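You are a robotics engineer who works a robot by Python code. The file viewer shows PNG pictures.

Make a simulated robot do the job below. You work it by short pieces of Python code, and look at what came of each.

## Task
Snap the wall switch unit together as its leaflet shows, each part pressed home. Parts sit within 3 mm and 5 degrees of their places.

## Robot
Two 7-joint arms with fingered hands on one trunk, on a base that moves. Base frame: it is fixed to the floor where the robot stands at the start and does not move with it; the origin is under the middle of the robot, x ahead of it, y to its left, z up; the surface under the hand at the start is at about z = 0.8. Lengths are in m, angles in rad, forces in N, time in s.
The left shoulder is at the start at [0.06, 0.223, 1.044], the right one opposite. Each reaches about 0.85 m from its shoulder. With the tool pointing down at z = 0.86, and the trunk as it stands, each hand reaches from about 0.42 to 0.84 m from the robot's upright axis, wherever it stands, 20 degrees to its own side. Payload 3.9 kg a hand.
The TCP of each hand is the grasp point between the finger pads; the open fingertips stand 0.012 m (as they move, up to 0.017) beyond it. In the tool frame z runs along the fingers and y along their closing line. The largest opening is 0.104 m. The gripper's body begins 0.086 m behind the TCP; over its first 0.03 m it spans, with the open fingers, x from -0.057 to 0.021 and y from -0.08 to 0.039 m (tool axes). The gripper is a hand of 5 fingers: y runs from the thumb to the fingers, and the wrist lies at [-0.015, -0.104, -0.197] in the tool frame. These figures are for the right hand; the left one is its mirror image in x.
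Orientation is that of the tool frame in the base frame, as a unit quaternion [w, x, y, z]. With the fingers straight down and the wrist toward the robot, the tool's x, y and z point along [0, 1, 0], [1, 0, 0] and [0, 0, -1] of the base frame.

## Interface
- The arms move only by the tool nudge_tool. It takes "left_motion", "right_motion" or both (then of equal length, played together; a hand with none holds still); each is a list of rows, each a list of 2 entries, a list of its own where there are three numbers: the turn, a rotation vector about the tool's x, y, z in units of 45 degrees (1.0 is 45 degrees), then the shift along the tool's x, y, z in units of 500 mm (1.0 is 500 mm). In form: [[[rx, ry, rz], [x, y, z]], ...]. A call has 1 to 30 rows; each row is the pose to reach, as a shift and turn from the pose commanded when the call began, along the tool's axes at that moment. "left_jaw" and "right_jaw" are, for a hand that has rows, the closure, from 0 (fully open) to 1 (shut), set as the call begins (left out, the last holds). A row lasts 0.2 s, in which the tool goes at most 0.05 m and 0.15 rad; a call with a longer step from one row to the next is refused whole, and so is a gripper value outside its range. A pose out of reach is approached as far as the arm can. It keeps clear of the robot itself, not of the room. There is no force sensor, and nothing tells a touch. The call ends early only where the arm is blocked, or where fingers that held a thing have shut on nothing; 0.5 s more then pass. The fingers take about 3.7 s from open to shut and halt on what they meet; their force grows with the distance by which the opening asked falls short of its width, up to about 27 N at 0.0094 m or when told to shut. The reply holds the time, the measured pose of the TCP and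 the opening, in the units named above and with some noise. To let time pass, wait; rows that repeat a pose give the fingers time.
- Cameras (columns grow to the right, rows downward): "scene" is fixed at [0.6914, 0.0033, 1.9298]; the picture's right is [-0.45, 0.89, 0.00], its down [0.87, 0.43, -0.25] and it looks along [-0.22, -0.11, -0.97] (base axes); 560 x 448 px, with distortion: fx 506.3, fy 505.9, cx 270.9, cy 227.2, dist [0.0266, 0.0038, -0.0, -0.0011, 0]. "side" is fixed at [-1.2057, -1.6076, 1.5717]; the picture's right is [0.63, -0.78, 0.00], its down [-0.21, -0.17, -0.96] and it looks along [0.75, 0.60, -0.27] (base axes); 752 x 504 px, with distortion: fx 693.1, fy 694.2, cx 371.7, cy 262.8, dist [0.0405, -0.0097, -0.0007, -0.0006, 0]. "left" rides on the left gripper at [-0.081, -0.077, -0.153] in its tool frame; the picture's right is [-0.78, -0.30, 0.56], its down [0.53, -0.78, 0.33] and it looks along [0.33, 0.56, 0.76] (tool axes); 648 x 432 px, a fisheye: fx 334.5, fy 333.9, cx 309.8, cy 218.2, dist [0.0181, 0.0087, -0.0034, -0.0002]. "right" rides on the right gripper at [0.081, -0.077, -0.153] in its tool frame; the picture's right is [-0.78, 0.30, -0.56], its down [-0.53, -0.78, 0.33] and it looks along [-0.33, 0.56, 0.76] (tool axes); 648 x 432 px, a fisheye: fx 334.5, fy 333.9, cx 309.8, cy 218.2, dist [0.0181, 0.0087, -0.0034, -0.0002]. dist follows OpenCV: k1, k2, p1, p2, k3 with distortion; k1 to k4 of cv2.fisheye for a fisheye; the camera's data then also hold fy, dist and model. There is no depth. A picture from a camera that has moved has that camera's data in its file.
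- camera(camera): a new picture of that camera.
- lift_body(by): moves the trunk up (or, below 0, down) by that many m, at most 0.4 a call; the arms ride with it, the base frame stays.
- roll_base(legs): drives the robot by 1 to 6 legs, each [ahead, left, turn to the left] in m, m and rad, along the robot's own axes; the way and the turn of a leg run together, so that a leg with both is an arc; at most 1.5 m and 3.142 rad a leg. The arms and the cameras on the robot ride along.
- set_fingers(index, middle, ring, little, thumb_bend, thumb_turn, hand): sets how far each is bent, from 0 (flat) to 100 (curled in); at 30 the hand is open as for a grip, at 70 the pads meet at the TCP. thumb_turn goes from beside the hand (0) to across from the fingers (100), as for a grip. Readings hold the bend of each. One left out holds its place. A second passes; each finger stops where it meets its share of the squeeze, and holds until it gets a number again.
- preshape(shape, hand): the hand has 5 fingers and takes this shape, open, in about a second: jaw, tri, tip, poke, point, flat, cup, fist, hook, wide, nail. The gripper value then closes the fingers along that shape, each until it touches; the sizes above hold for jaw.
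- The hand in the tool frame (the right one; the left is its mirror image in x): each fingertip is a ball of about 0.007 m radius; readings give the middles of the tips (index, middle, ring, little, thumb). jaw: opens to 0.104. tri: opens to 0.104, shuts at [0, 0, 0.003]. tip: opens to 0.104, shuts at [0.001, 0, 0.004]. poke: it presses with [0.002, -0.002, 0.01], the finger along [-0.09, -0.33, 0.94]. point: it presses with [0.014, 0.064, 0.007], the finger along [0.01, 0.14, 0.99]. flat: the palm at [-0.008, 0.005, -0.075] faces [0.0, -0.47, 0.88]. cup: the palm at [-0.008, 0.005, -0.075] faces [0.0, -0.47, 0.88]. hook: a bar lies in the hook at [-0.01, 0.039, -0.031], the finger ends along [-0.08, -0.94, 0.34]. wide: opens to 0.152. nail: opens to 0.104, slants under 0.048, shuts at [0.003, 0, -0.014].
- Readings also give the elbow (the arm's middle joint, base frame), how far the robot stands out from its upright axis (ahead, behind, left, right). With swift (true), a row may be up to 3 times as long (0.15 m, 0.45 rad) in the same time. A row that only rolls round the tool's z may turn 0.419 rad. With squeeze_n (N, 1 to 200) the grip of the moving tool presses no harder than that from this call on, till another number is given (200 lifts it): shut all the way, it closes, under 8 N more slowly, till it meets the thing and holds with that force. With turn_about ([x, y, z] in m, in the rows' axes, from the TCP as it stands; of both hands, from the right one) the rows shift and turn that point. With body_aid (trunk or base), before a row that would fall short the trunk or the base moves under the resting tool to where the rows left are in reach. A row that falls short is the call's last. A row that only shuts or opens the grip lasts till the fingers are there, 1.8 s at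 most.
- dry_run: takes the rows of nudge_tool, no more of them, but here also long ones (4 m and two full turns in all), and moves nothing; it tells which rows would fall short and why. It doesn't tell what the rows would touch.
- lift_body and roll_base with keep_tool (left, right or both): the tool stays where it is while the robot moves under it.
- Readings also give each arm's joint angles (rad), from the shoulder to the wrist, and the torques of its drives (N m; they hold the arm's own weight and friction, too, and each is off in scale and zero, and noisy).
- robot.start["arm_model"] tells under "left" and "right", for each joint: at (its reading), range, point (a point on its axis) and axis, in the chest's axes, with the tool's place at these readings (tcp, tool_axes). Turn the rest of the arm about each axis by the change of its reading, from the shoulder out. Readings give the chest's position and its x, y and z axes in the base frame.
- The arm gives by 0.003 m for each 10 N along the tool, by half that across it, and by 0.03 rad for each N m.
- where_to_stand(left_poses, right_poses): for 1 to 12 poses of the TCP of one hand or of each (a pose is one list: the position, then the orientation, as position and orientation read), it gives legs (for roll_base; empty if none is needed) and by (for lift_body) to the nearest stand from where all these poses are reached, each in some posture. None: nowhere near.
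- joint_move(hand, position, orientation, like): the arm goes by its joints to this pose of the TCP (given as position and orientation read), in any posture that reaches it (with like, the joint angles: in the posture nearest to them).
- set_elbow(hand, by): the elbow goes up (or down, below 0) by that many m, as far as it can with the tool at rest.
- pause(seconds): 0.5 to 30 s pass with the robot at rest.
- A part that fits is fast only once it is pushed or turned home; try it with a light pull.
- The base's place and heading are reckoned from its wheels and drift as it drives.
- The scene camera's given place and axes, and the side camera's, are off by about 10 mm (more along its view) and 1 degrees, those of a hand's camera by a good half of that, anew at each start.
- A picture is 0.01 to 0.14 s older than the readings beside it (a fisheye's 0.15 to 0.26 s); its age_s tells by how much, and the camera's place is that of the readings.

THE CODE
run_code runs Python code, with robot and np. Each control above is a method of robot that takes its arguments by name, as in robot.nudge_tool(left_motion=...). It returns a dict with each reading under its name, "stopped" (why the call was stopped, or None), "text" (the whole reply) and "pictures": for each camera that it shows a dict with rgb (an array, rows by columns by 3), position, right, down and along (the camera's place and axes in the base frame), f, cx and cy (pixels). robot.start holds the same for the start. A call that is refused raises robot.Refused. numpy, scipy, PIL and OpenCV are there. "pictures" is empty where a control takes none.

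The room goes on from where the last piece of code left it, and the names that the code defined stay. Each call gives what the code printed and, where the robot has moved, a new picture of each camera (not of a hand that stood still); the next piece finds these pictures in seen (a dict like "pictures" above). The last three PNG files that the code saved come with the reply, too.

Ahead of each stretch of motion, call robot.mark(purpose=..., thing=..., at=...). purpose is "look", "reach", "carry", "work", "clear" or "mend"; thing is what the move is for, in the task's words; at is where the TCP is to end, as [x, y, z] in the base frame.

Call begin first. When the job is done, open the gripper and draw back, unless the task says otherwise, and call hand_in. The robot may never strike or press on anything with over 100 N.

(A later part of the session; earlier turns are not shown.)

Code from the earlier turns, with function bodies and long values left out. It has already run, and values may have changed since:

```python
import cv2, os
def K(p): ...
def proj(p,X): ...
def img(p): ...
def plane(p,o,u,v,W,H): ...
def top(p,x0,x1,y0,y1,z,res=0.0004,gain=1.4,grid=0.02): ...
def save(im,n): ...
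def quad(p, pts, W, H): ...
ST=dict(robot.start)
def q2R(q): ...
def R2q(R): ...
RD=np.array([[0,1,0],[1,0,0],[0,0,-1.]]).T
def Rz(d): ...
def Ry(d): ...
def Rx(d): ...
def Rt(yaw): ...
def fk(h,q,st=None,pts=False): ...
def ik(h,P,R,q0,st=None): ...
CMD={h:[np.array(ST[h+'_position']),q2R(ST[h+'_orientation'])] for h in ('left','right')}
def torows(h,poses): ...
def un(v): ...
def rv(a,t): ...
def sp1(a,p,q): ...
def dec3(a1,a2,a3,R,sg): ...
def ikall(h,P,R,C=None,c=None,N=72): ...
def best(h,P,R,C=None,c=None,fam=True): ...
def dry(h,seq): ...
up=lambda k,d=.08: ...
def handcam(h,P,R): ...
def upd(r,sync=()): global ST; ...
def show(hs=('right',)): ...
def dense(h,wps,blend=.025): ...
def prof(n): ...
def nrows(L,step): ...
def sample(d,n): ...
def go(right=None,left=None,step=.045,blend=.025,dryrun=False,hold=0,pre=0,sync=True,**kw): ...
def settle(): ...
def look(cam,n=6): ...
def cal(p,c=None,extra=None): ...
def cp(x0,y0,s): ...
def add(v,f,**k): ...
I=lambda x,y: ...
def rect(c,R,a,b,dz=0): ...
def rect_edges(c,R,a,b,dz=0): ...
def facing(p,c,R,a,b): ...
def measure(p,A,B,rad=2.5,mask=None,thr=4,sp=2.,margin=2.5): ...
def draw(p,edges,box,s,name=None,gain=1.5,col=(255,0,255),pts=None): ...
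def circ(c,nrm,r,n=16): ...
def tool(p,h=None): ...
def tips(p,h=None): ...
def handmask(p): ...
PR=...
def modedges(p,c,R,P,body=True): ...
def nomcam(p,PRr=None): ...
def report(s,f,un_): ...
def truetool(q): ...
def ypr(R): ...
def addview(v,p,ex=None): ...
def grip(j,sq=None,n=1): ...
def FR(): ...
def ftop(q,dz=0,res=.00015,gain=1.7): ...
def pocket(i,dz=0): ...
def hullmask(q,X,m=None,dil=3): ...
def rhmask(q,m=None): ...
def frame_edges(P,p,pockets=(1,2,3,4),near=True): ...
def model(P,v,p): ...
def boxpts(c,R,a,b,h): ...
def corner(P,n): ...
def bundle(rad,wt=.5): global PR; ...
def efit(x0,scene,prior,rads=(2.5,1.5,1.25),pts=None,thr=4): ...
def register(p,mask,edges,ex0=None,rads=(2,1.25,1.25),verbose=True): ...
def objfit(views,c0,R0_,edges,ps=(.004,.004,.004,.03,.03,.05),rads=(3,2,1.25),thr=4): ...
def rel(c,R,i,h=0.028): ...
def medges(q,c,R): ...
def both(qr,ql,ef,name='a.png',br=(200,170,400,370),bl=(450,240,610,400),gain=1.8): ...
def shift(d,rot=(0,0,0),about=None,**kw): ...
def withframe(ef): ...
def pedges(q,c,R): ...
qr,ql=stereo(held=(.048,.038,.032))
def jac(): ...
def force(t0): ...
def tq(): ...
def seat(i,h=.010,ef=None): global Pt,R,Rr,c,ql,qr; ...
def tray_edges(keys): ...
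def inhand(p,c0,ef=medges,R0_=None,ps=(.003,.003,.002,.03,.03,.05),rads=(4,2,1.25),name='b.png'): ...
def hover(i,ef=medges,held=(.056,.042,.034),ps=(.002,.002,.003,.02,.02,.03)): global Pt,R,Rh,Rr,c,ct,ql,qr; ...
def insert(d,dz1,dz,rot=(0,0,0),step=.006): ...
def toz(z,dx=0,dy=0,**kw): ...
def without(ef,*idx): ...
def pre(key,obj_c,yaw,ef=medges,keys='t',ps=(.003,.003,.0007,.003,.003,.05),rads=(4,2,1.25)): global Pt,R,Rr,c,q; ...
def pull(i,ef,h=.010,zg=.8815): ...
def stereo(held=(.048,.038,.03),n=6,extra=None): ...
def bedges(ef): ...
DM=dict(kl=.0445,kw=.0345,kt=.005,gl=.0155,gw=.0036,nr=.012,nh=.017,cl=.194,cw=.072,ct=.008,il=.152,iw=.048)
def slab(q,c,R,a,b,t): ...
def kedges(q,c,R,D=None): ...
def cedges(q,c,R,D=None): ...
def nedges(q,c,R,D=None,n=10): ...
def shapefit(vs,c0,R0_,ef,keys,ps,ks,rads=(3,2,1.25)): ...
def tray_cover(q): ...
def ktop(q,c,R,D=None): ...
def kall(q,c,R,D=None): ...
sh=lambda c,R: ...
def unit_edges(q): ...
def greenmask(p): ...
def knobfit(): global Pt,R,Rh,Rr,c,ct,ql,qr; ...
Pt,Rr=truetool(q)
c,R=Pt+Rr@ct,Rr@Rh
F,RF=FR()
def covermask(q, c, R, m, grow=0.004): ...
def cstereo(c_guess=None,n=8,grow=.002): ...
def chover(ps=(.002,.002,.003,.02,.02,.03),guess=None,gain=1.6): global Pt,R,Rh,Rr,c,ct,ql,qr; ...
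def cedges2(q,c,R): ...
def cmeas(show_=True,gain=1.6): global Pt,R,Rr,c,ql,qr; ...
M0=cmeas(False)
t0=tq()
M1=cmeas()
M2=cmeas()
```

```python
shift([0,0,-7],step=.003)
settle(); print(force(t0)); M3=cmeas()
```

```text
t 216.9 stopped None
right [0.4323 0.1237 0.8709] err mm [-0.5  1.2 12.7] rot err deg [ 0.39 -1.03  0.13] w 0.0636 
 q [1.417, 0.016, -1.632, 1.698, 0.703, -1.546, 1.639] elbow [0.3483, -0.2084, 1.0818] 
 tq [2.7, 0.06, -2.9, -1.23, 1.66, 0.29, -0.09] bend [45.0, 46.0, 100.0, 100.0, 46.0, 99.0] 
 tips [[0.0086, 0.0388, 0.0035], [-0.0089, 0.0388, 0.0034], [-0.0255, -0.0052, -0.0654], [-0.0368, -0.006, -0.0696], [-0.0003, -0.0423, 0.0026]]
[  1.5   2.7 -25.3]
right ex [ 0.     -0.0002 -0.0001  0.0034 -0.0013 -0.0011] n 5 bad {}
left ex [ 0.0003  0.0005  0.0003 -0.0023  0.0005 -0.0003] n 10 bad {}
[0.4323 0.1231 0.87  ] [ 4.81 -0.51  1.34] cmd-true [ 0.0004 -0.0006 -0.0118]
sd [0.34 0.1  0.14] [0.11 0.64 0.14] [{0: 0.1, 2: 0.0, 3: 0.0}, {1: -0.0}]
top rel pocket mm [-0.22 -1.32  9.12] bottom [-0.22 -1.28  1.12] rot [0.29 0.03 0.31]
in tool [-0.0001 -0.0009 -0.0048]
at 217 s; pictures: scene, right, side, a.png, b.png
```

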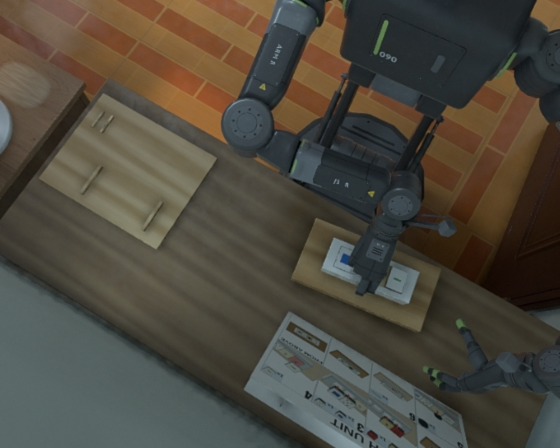

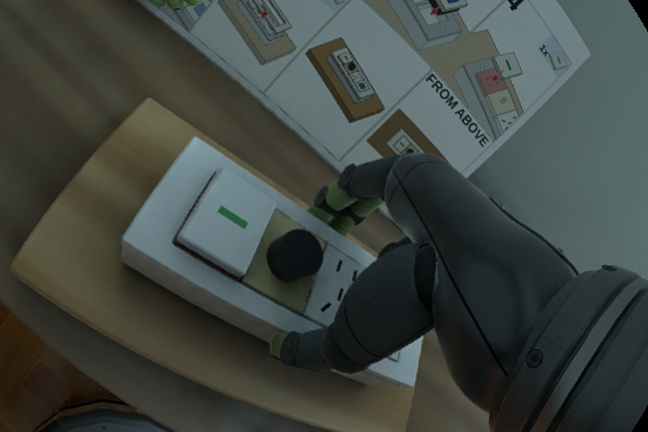

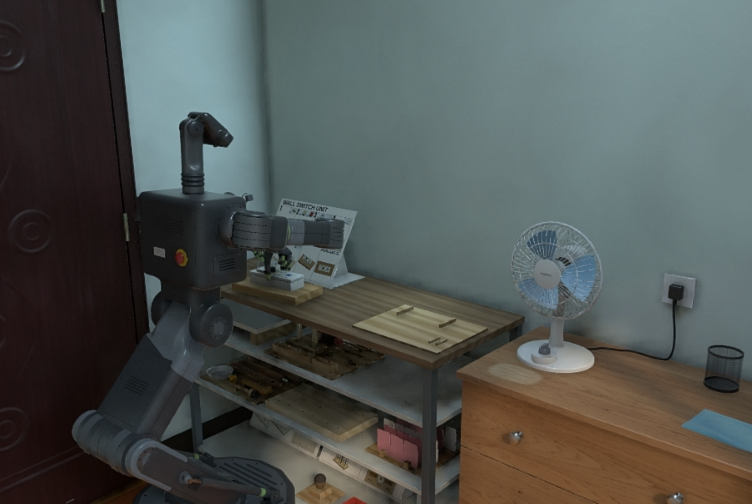

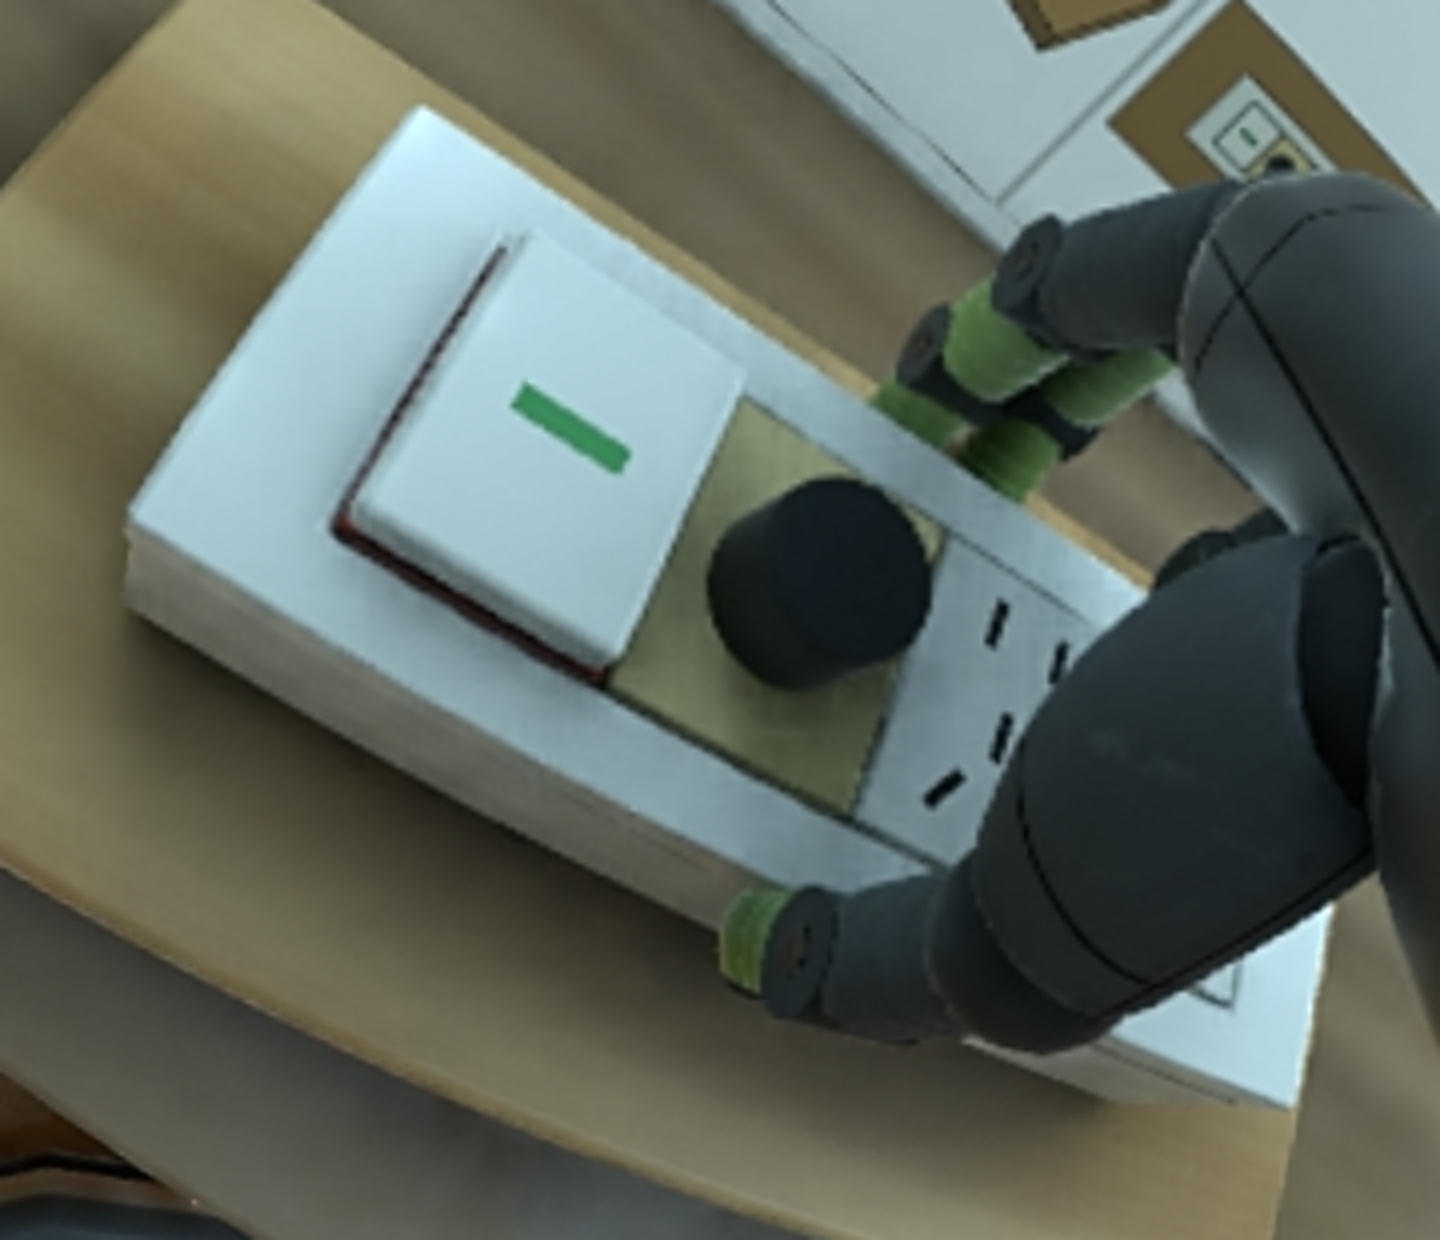

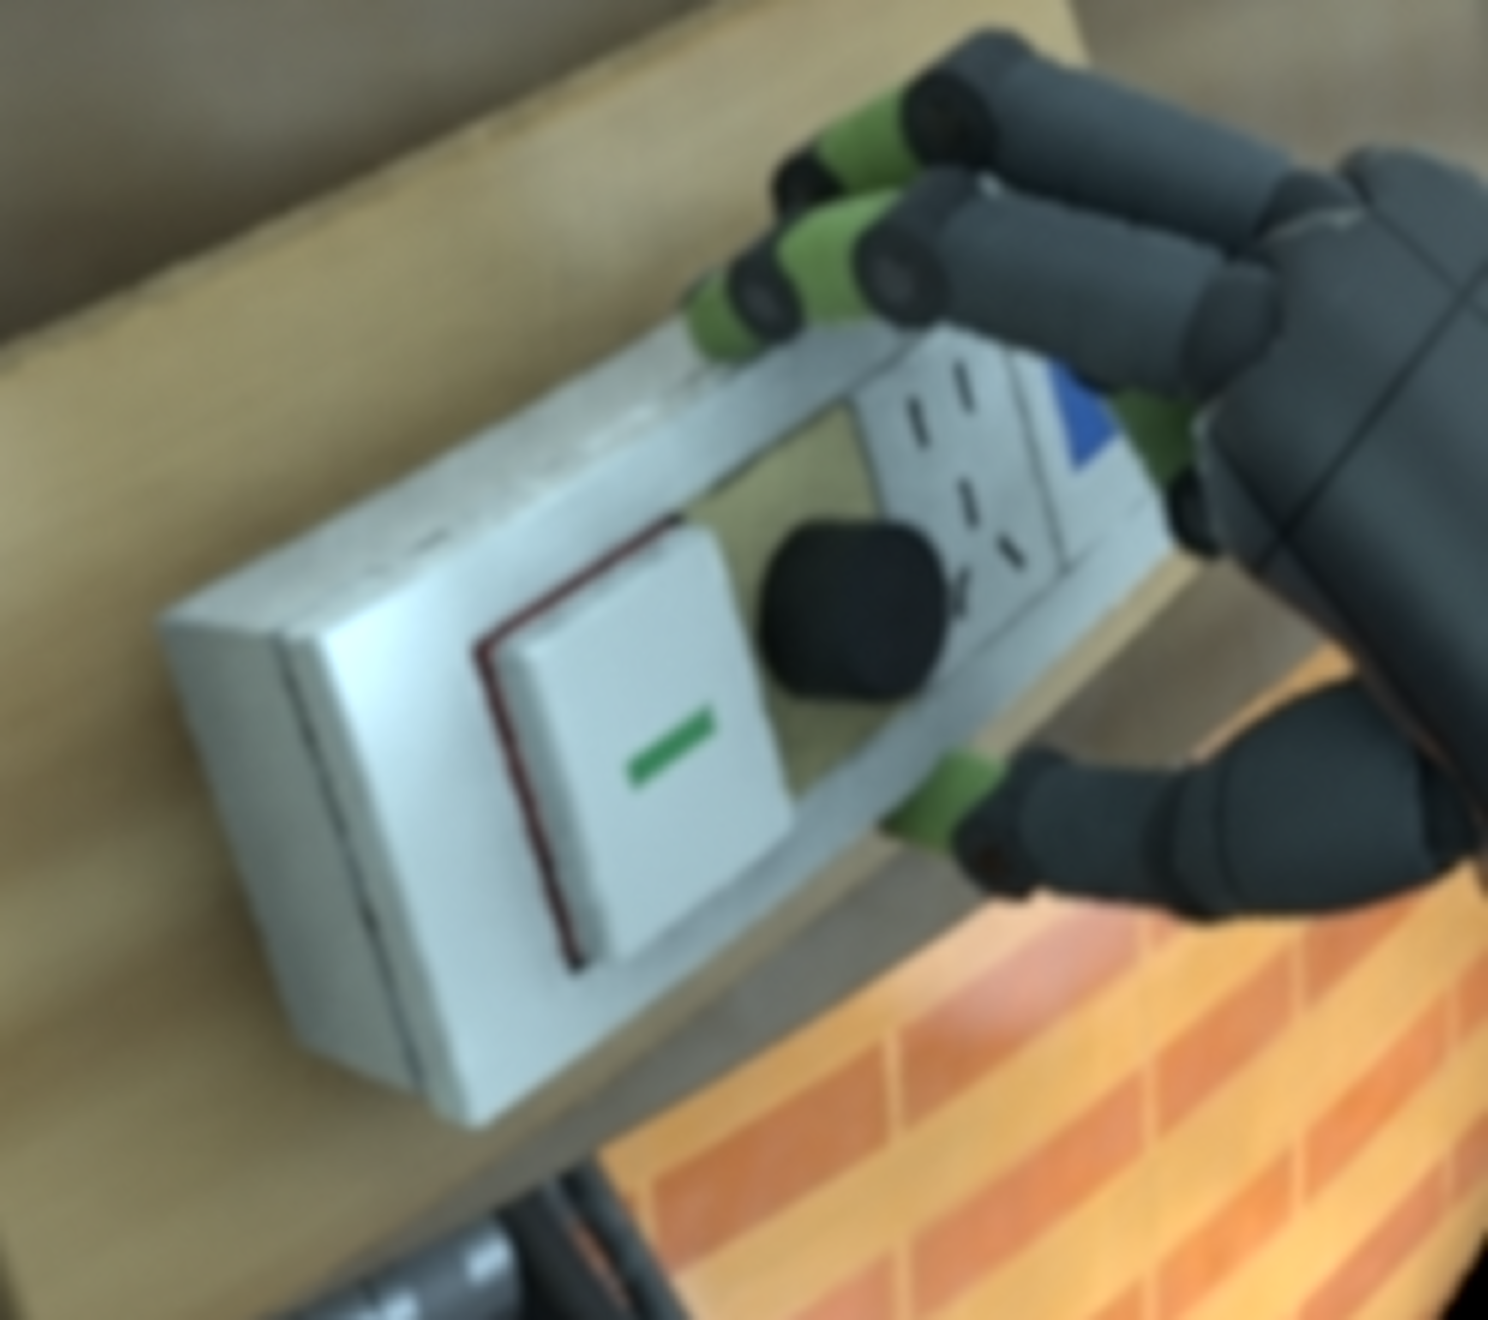

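```python
robot.mark(purpose='work',thing='cover frame',at=[float(v) for v in F+[0,0,.021]])
shift([0,0,12],step=.006)
Rp=Rz(4.0)@Rx(.3)@RD
Pp=np.array([F[0]+.0013,F[1]-.0013,.8965])
P,R_=CMD['right']
go(right=[(P,R_),(Pp,Rp)],step=.008,blend=0,sync=False,right_jaw=.24,squeeze_n=200,pre=2)
grip(.555,200,n=1)
settle(); M4=cmeas()
def tipsrel():
    F,RF=FR(); T=np.array(ST['right_fingertips'])[[0,1,4]]
    print('tips rel frame',((Pt+T@Rr.T-F)@RF*1000).round(1))
tipsrel()
```

```text
t 218.5 stopped None
right [0.4314 0.1237 0.8724] err mm [-1.4  1.2  2.2] rot err deg [-0.03 -0.64  0.21] w 0.0638 
 q [1.421, 0.017, -1.627, 1.703, 0.71, -1.557, 1.635] elbow [0.3452, -0.2082, 1.0834] 
 tq [10.64, 0.48, 3.09, 0.49, 0.29, 0.01, -0.05] bend [45.0, 46.0, 100.0, 100.0, 46.0, 99.0] 
 tips [[0.0086, 0.0388, 0.0035], [-0.0089, 0.0388, 0.0034], [-0.0255, -0.0052, -0.0654], [-0.0368, -0.006, -0.0696], [-0.0003, -0.0423, 0.0026]]
t 221.4 stopped None
right [0.4307 0.1228 0.8943] err mm [-2.2 -0.  -2.2] rot err deg [-0.21 -0.26  0.3 ] w 0.0779 
 q [1.452, 0.005, -1.592, 1.716, 0.745, -1.611, 1.621] elbow [0.346, -0.2032, 1.0972] 
 tq [15.28, -1.35, 6.53, 0.37, -0.55, -0.02, 0.01] bend [40.0, 40.0, 95.0, 96.0, 40.0, 99.0] 
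 tips [[0.0094, 0.047, 0.0034], [-0.0085, 0.046, 0.0039], [-0.0246, -0.0068, -0.0552], [-0.0369, -0.0079, -0.0625], [-0.0009, -0.0467, 0.0027]]
t 223.0 stopped None
right [0.4306 0.1229 0.8941] err mm [-2.3  0.1 -2.4] rot err deg [-0.21 -0.26  0.3 ] w 0.0435 
 q [1.452, 0.005, -1.592, 1.716, 0.745, -1.611, 1.621] elbow [0.346, -0.2032, 1.0972] 
 tq [14.82, -0.4, 6.41, 0.63, -0.61, -0.02, 0.05] bend [52.0, 52.0, 95.0, 96.0, 54.0, 100.0] 
 tips [[0.0088, 0.031, 0.0038], [-0.0092, 0.0304, 0.0045], [-0.0246, -0.0068, -0.0552], [-0.0362, -0.0089, -0.0622], [0.0, -0.0296, 0.0028]]
right ex [ 0.0002  0.0005  0.0004  0.0049 -0.0005 -0.0028] n 7 bad {58: -0.5}
left ex [-0.     -0.      0.0003 -0.0011 -0.0019 -0.0013] n 11 bad {}
[0.4317 0.1222 0.893 ] [ 4.48 -0.28  0.15] cmd-true [0.0012 0.0006 0.0035]
sd [0.34 0.12 0.19] [0.13 0.76 0.14] [{0: 0.1, 2: 0.1, 3: -0.1}, {1: -0.1}]
top rel pocket mm [-0.47 -1.74  9.13] bottom [-0.41 -1.69  1.13] rot [ 0.35 -0.47  0.15]
in tool [ 0.0001 -0.0005  0.0182]
tips rel frame [[ 29.2   6.4  23. ]
 [ 30.5 -10.9  22.9]
 [-30.8  -1.8  24.2]]
at 223 s; pictures: scene, right, side, a.png, b.png
```

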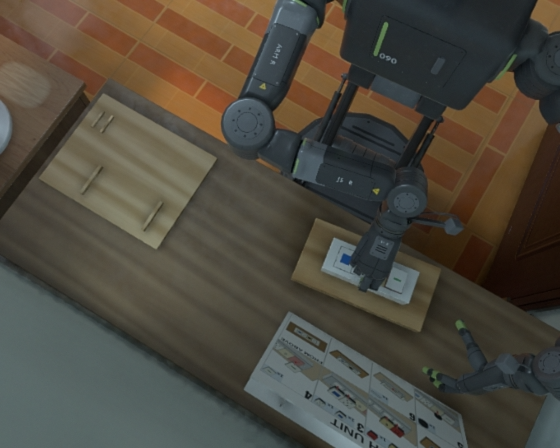

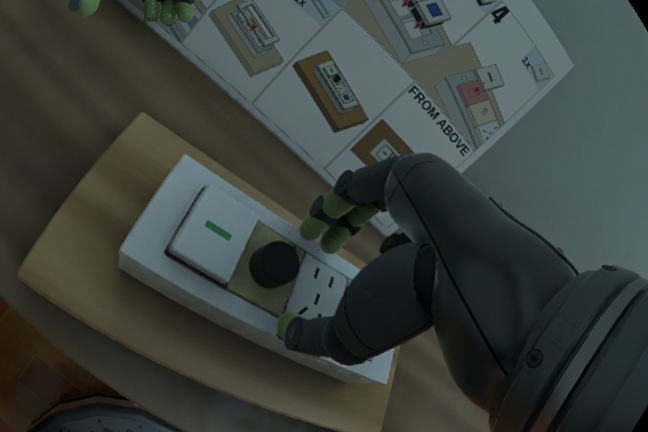

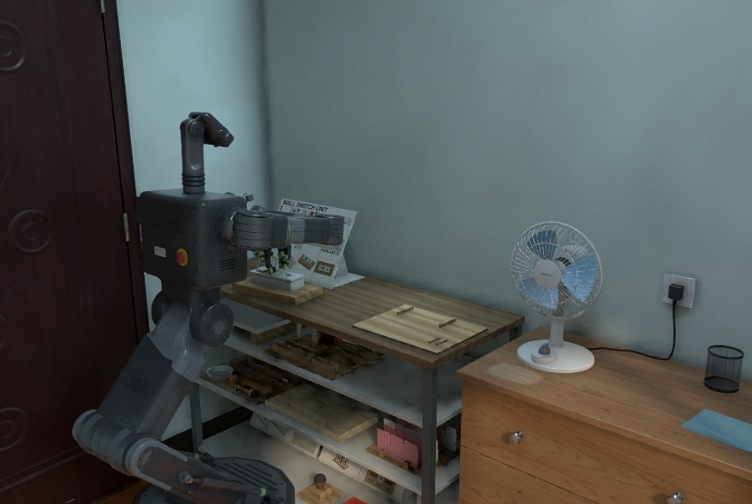

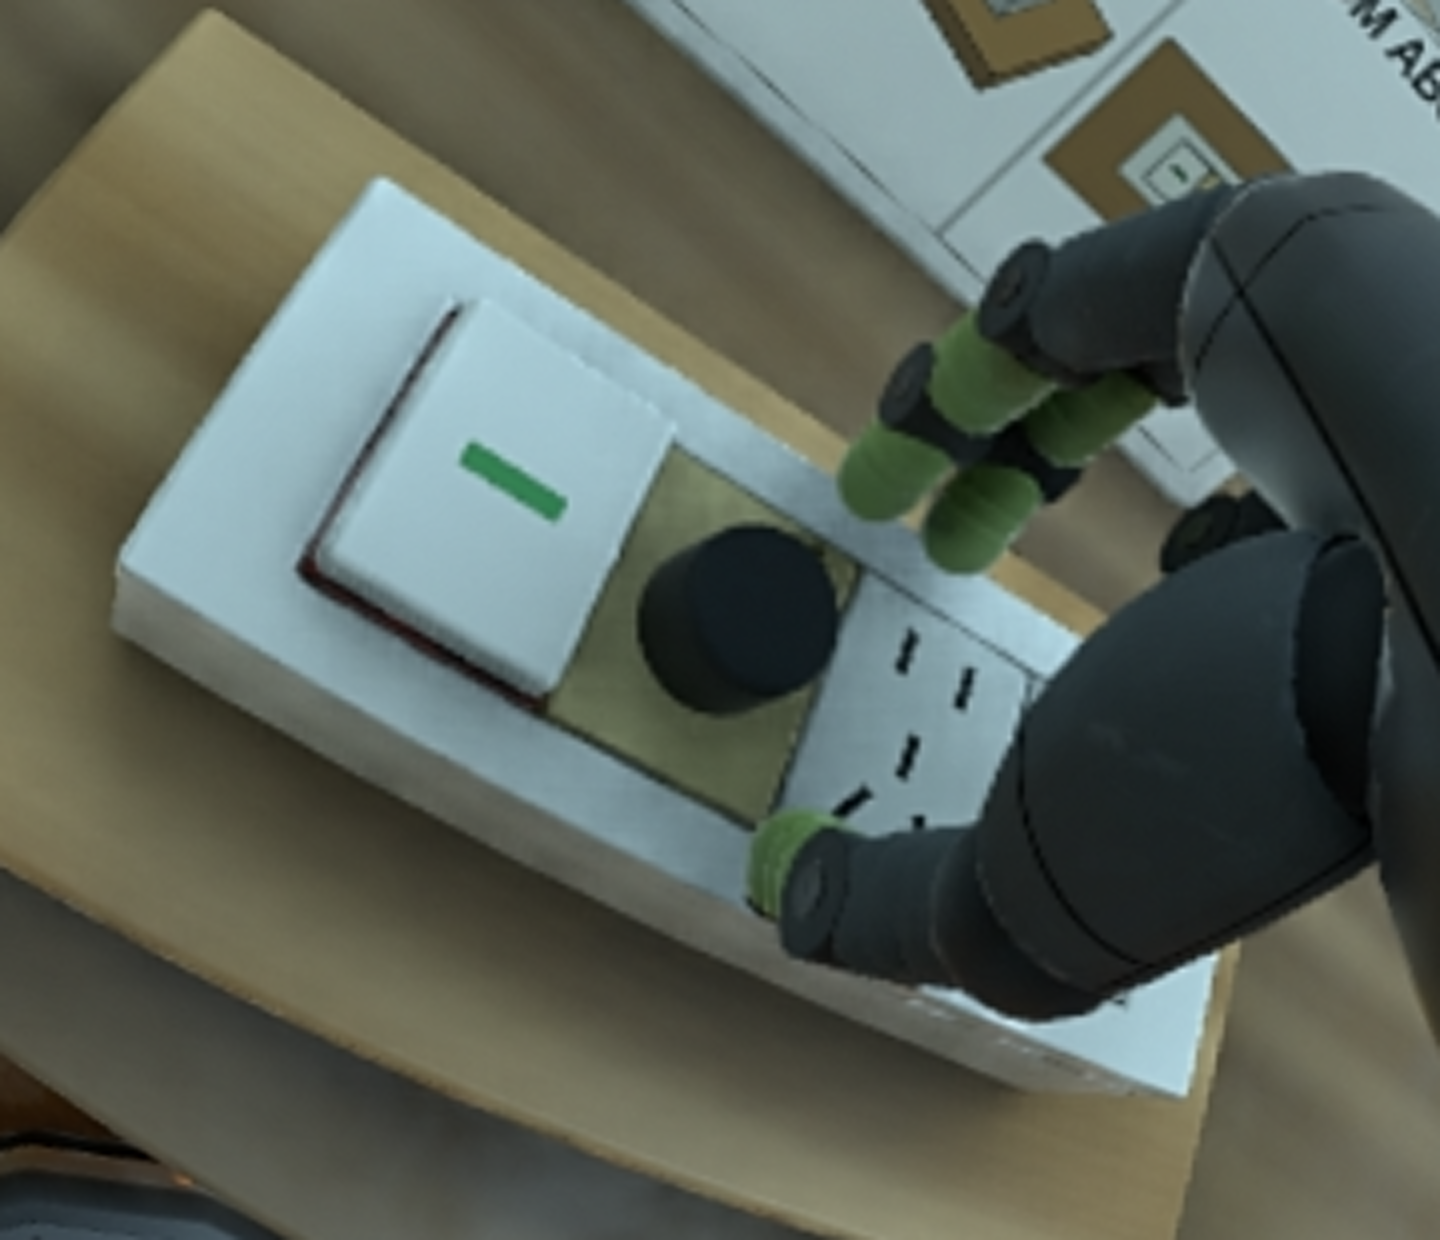

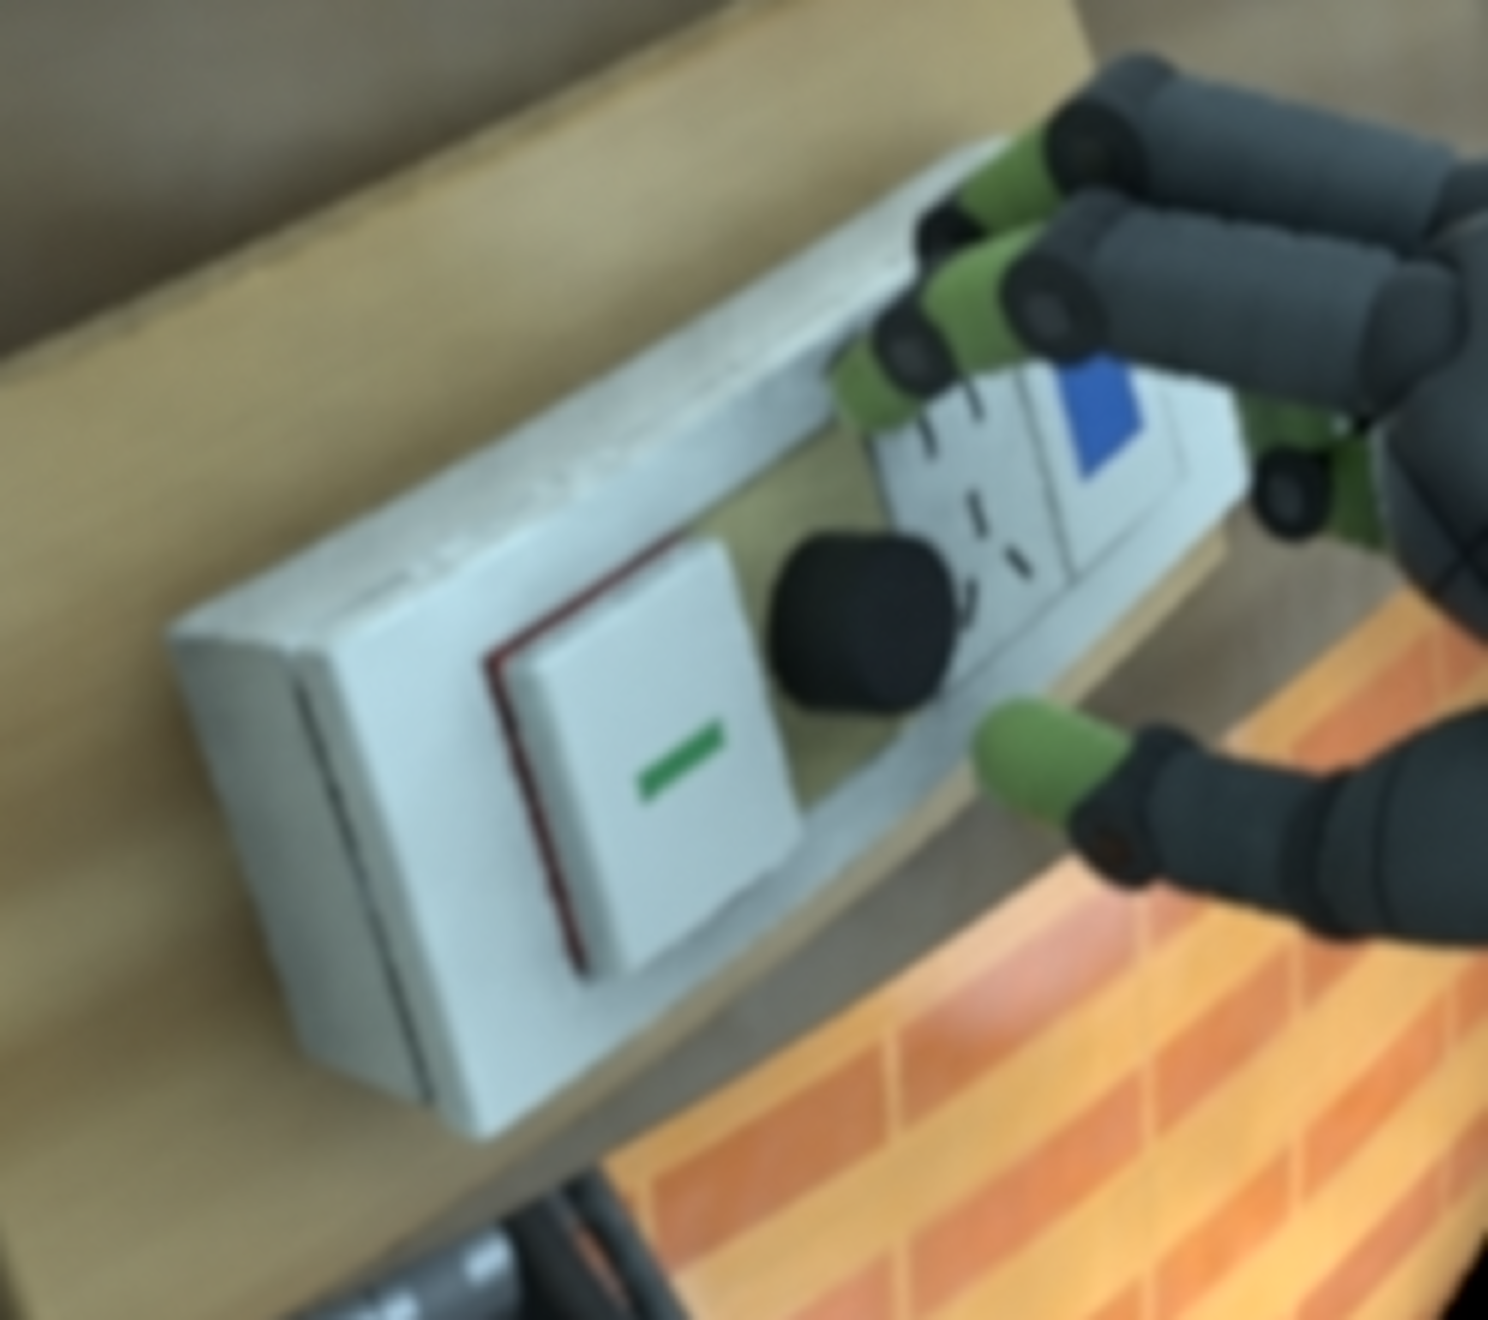

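```python
REFL=M4[1]
from scipy.ndimage import map_coordinates
def gray(q):
    for k in('rgb','img'):
        if k in q: return np.asarray(q[k],float).mean(2)
def patchshift(a,b,box,mask=None):
    x0,y0,x1,y1=box
    A=cv2.GaussianBlur(a.astype(np.float32),(0,0),.8)[y0:y1,x0:x1]; B=cv2.GaussianBlur(b.astype(np.float32),(0,0),.8)
    W=np.array([[1,0,x0],[0,1,y0]],np.float32)
    cc_,W=cv2.findTransformECC(A,B,W,cv2.MOTION_TRANSLATION,(3,100,1e-6),None,1)
    return np.array([W[0,2]-x0,W[1,2]-y0]),cc_
def lcmp(q,ref=None):
    a,b=gray(ref or REFL),gray(q)
    s0,_=patchshift(a,b,(501,315,526,339))
    out={'green':s0}
    for n,bx in {'near corner':(475,380,492,396),'frame corner':(420,296,438,314),'knob':(530,284,562,300)}.items():
        s,cc_=patchshift(a,b,bx); out[n]=((s-s0).round(2),round(cc_,3))
    F,RF=FR(); X=F+RF@np.array([-.0356,.097,.009]); print(out,'px per -1mm',(proj(q,X-[0,0,.001])-proj(q,X)).round(2))
for M in(M0,M1,M2,M3): lcmp(M[1])
t0=tq()
shift([.4,0,-19],step=.004)
settle(); print(force(t0)); M5=cmeas(); tipsrel(); lcmp(M5[1])
```

```text
{'green': array([ 0.0366, -0.0736], dtype=float32), 'near corner': (array([0.62, 0.09], dtype=float32), 0.996), 'frame corner': (array([0.14, 0.15], dtype=float32), 0.99), 'knob': (array([0.23, 0.13], dtype=float32), 0.997)} px per -1mm [-0.77 -0.34]
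{'green': array([-0.0279, -0.2032], dtype=float32), 'near corner': (array([ 0.02, -0.02], dtype=float32), 0.998), 'frame corner': (array([0.27, 0.1 ], dtype=float32), 0.988), 'knob': (array([0.35, 0.12], dtype=float32), 0.996)} px per -1mm [-0.77 -0.34]
{'green': array([-1.1387, -1.4042], dtype=float32), 'near corner': (array([0.22, 0.02], dtype=float32), 0.998), 'frame corner': (array([0.41, 0.22], dtype=float32), 0.976), 'knob': (array([0.4 , 0.14], dtype=float32), 0.997)} px per -1mm [-0.77 -0.34]
{'green': array([-1.6405, -2.2411], dtype=float32), 'near corner': (array([0.18, 0.03], dtype=float32), 0.998), 'frame corner': (array([0.18, 0.42], dtype=float32), 0.988), 'knob': (array([0.3 , 0.31], dtype=float32), 0.996)} px per -1mm [-0.77 -0.34]
t 225.5 stopped None
right [0.4336 0.1234 0.8874] err mm [0.3 0.6 9.9] rot err deg [ 0.27 -0.08  0.13] w 0.0467 
 q [1.433, 0.007, -1.595, 1.698, 0.728, -1.592, 1.618] elbow [0.3479, -0.2056, 1.0884] 
 tq [5.13, -0.72, -1.54, -0.54, 0.97, 0.25, -0.06] bend [53.0, 53.0, 95.0, 96.0, 50.0, 100.0] 
 tips [[0.0083, 0.0302, 0.004], [-0.0095, 0.0289, 0.0023], [-0.0246, -0.0068, -0.0552], [-0.0362, -0.0081, -0.0613], [0.0002, -0.0317, 0.003]]
[  3.4   3.2 -23.3]
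right ex [-0.0003  0.001   0.0002  0.0055 -0.0003 -0.0038] n 9 bad {5: -0.5}
left ex [ 0.0014  0.0003 -0.     -0.0022 -0.0002 -0.0014] n 11 bad {}
[0.4318 0.1248 0.8878] [ 4.5 -0.2  0.5] cmd-true [ 0.0014 -0.0019 -0.0103]
sd [0.33 0.12 0.16] [0.12 0.69 0.13] [{0: -0.0, 2: -0.0, 3: 0.0}, {1: 0.0}]
top rel pocket mm [0.12 0.45 9.67] bottom [0.05 0.45 1.67] rot [0.01 0.45 0.26]
in tool [-0.0003 -0.0002  0.0124]
tips rel frame [[ 31.4  10.3  18.5]
 [ 30.8  -8.1  18. ]
 [-31.4   0.7  19. ]]
{'green': array([-1.4287, -1.709 ], dtype=float32), 'near corner': (array([ 0.2 , -0.07], dtype=float32), 0.999), 'frame corner': (array([-0.01,  0.29], dtype=float32), 0.988), 'knob': (array([0.16, 0.  ], dtype=float32), 0.998)} px per -1mm [-0.77 -0.34]
at 226 s; pictures: scene, right, side, a.png, b.png
```

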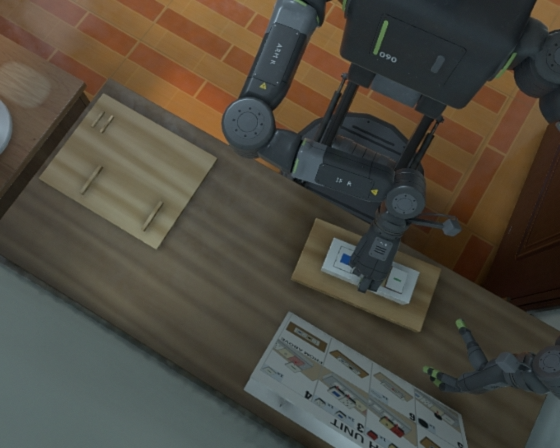

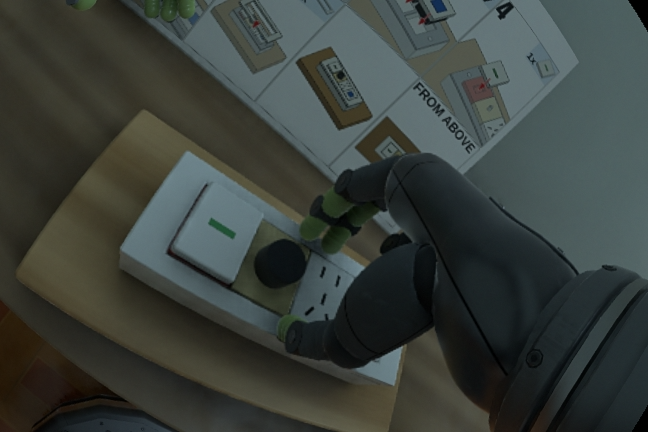

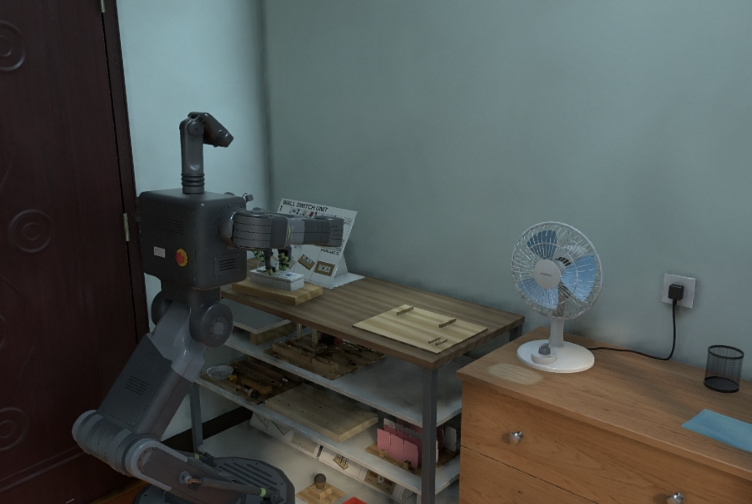

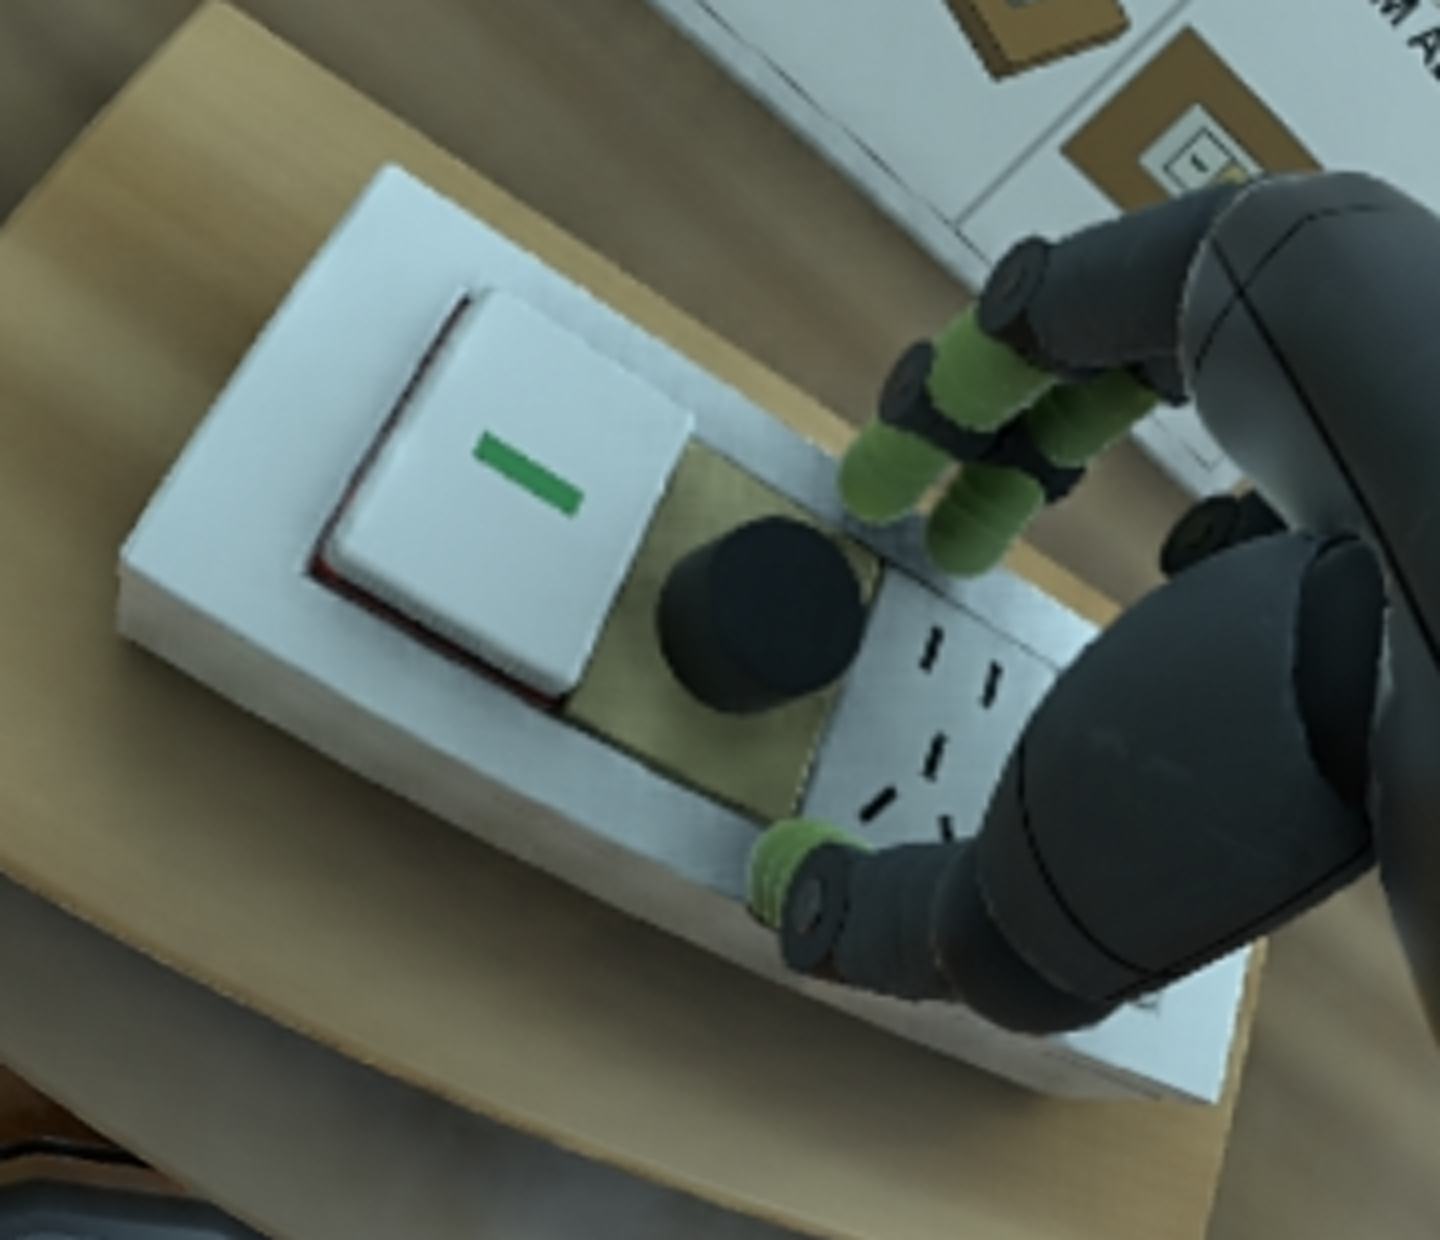

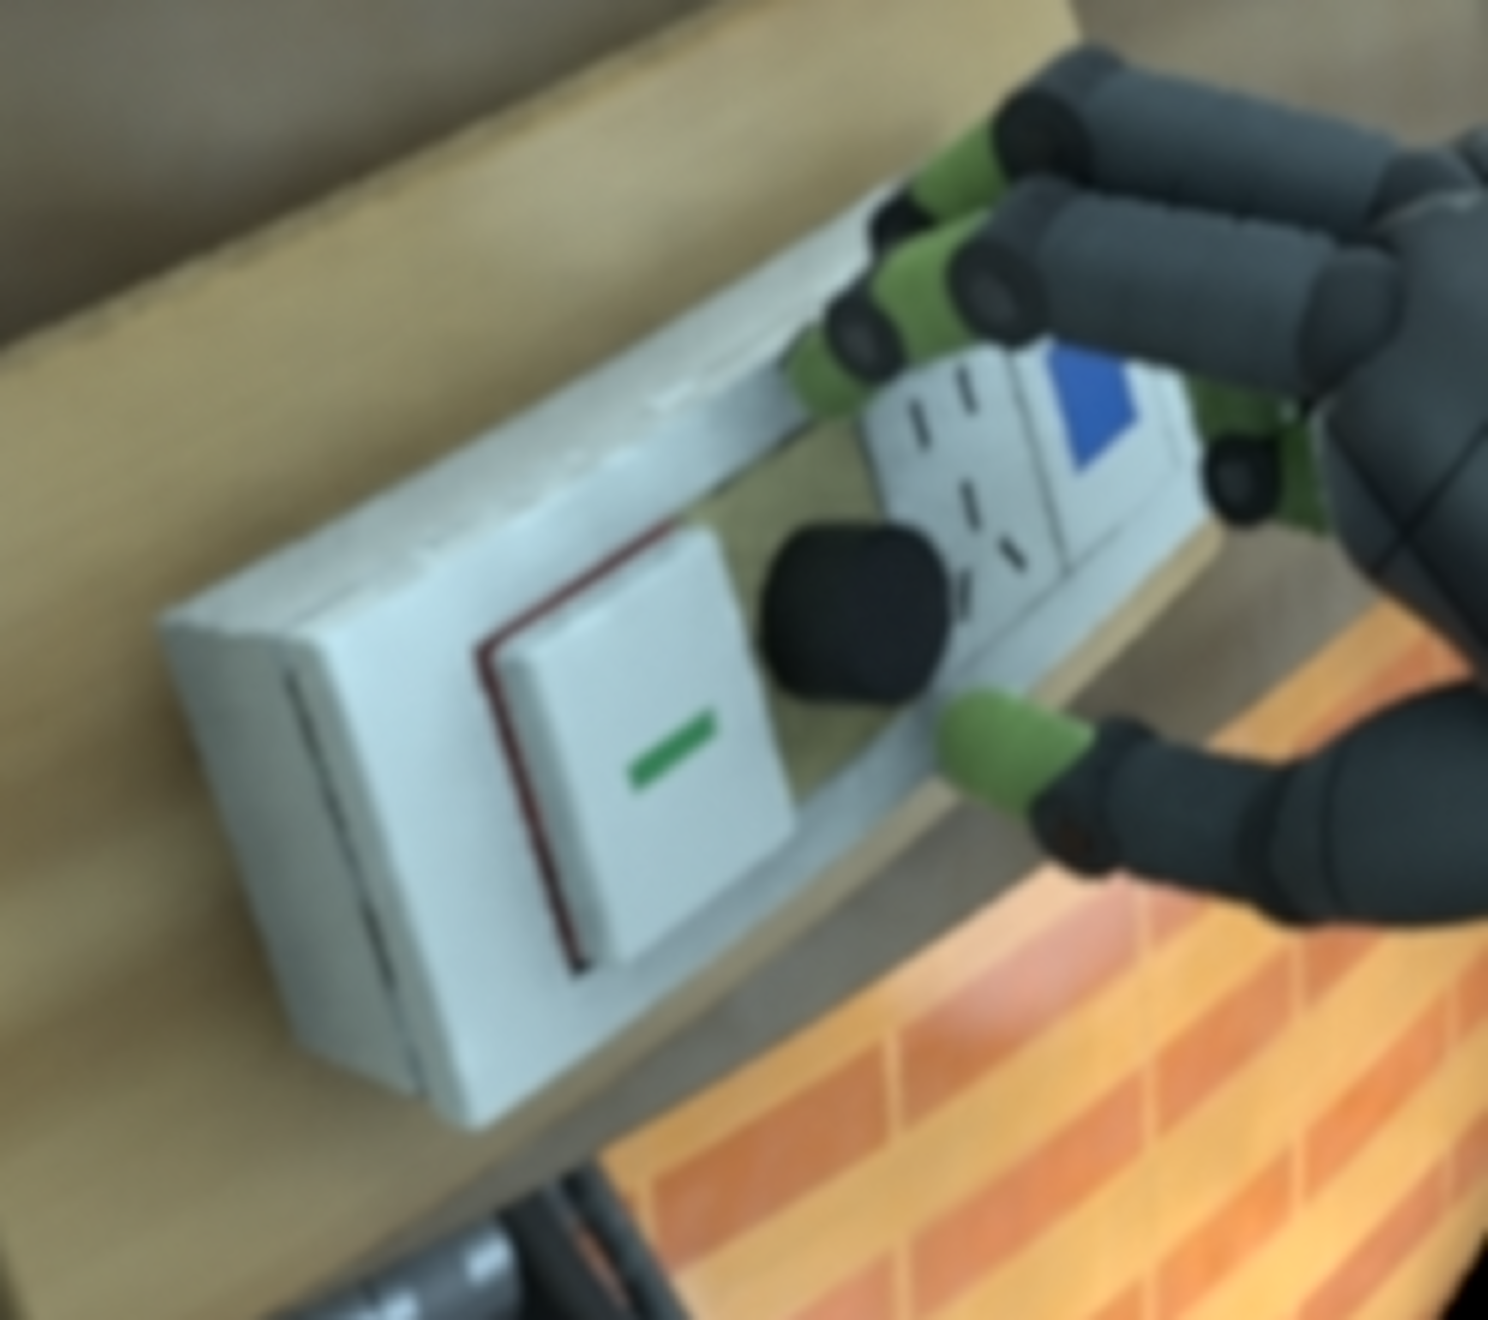

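```python
def walk(o,path,depth=0):
    if isinstance(o,dict):
        if 'rgb' in o and 'position' in o:
            if np.asarray(o['rgb']).shape[:2]==(432,648) and o['position'][1]>.19: yield path,o
        elif depth<2:
            for k,v in o.items(): yield from walk(v,path+'['+repr(k)+']',depth+1)
    elif isinstance(o,(list,tuple)) and depth<2 and len(o)<50:
        for k,v in enumerate(o): yield from walk(v,path+'[%d]'%k,depth+1)
for k,v in list(globals().items()):
    if k.startswith('_'): continue
    for pth,o in walk(v,k): print(pth,np.round(o['position'],3),np.round(o['along'],2))
print(PR)
import glob; print(glob.glob('*.png'),glob.glob('*.np*'))
```

```text
seen['right'] [0.349 0.198 1.042] [ 0.58 -0.29 -0.76]
seen['left'] [0.526 0.345 1.087] [ 0.12 -0.2  -0.97]
L2 [0.525 0.342 1.086] [ 0.12 -0.2  -0.97]
V['L2'] [0.525 0.342 1.086] [ 0.12 -0.2  -0.97]
V['R5'] [0.346 0.223 1.052] [ 0.58 -0.29 -0.76]
V['L5'] [0.527 0.342 1.086] [ 0.12 -0.2  -0.97]
L3 [0.525 0.342 1.086] [ 0.12 -0.2  -0.97]
R5 [0.346 0.223 1.052] [ 0.58 -0.29 -0.76]
L5 [0.527 0.342 1.086] [ 0.12 -0.2  -0.97]
qr [0.347 0.199 1.043] [ 0.58 -0.29 -0.76]
ql [0.524 0.347 1.08 ] [ 0.11 -0.2  -0.97]
vs[0][0] [0.344 0.223 1.054] [ 0.58 -0.3  -0.76]
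vs[1][0] [0.526 0.346 1.079] [ 0.12 -0.2  -0.97]
Q['a'] [0.342 0.256 1.052] [ 0.58 -0.3  -0.76]
Q['b'] [0.526 0.347 1.079] [ 0.11 -0.2  -0.97]
q5 [0.344 0.223 1.054] [ 0.58 -0.3  -0.76]
M0[0] [0.348 0.196 1.033] [ 0.58 -0.28 -0.77]
M0[1] [0.526 0.347 1.079] [ 0.11 -0.2  -0.97]
M1[0] [0.347 0.196 1.032] [ 0.58 -0.28 -0.77]
M1[1] [0.526 0.347 1.079] [ 0.11 -0.2  -0.97]
M2[0] [0.347 0.195 1.031] [ 0.58 -0.27 -0.77]
M2[1] [0.524 0.347 1.08 ] [ 0.11 -0.2  -0.97]
M3[0] [0.346 0.194 1.026] [ 0.59 -0.27 -0.76]
M3[1] [0.524 0.347 1.081] [ 0.11 -0.2  -0.97]
M4[0] [0.347 0.197 1.047] [ 0.58 -0.29 -0.76]
M4[1] [0.526 0.347 1.079] [ 0.11 -0.2  -0.97]
REFL [0.526 0.347 1.079] [ 0.11 -0.2  -0.97]
M[0] [0.346 0.194 1.026] [ 0.59 -0.27 -0.76]
M[1] [0.524 0.347 1.081] [ 0.11 -0.2  -0.97]
M5[0] [0.347 0.199 1.043] [ 0.58 -0.29 -0.76]
M5[1] [0.524 0.347 1.08 ] [ 0.11 -0.2  -0.97]
{'zt': np.float64(0.8370074687728492), 'ml': np.float64(0.046379429949099285), 'mw': np.float64(0.036711155385606854), 'mt': np.float64(0.009607638518087136), 'bl': np.float64(0.04254171499520619), 'bw': np.float64(0.03224236237851675), 'mh': np.float64(0.027046062674081946), 'rx': np.float64(0.4087848989855539), 'ry': np.float64(-0.37173704812768954), 'ra': np.float64(-3.400466474384886), 'yx': np.float64(0.470630167260757), 'yy': np.float64(-0.3933362723659592), 'ya': np.float64(97.3816551967072), 'bx': np.float64(0.5444146125875224), 'by': np.float64(-0.4367626073701194), 'ba': np.float64(48.525507882604444), 'sx': 0.463, 'sy': -0.6125, 'sa': 4.0, 'sq': np.float64(0.020750474358579976), 'fx': np.float64(0.43156265362434626), 'fy': np.float64(0.12411788512391775), 'fa': np.float64(4.111927075647202), 'fz': np.float64(0.865706070554279), 'fl': np.float64(0.19180534971739474), 'fw': np.float64(0.06902380458878288),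 'pp': np.float64(0.038011850253625), 'pl': np.float64(0.044413972388277), 'pw': np.float64(0.03401878954185504), 'dz': np.float64(0.8310239193088457), 'dl': np.float64(0.30025374190678117), 'dw': np.float64(0.1500923989417832), 'tx': np.float64(0.45230999811881917), 'ty': np.float64(-0.4781934181715918), 'ta': np.float64(-4.039297857991102), 'tz': np.float64(0.8067529761129103), 'tl': np.float64(0.3281429077967782), 'tw': np.float64(0.25853520728859886), 'sc': np.float64(0.08624340287797796)}
['a.png', 'c.png', 'b.png'] []
at 226 s; pictures: none, as the robot has not moved
```

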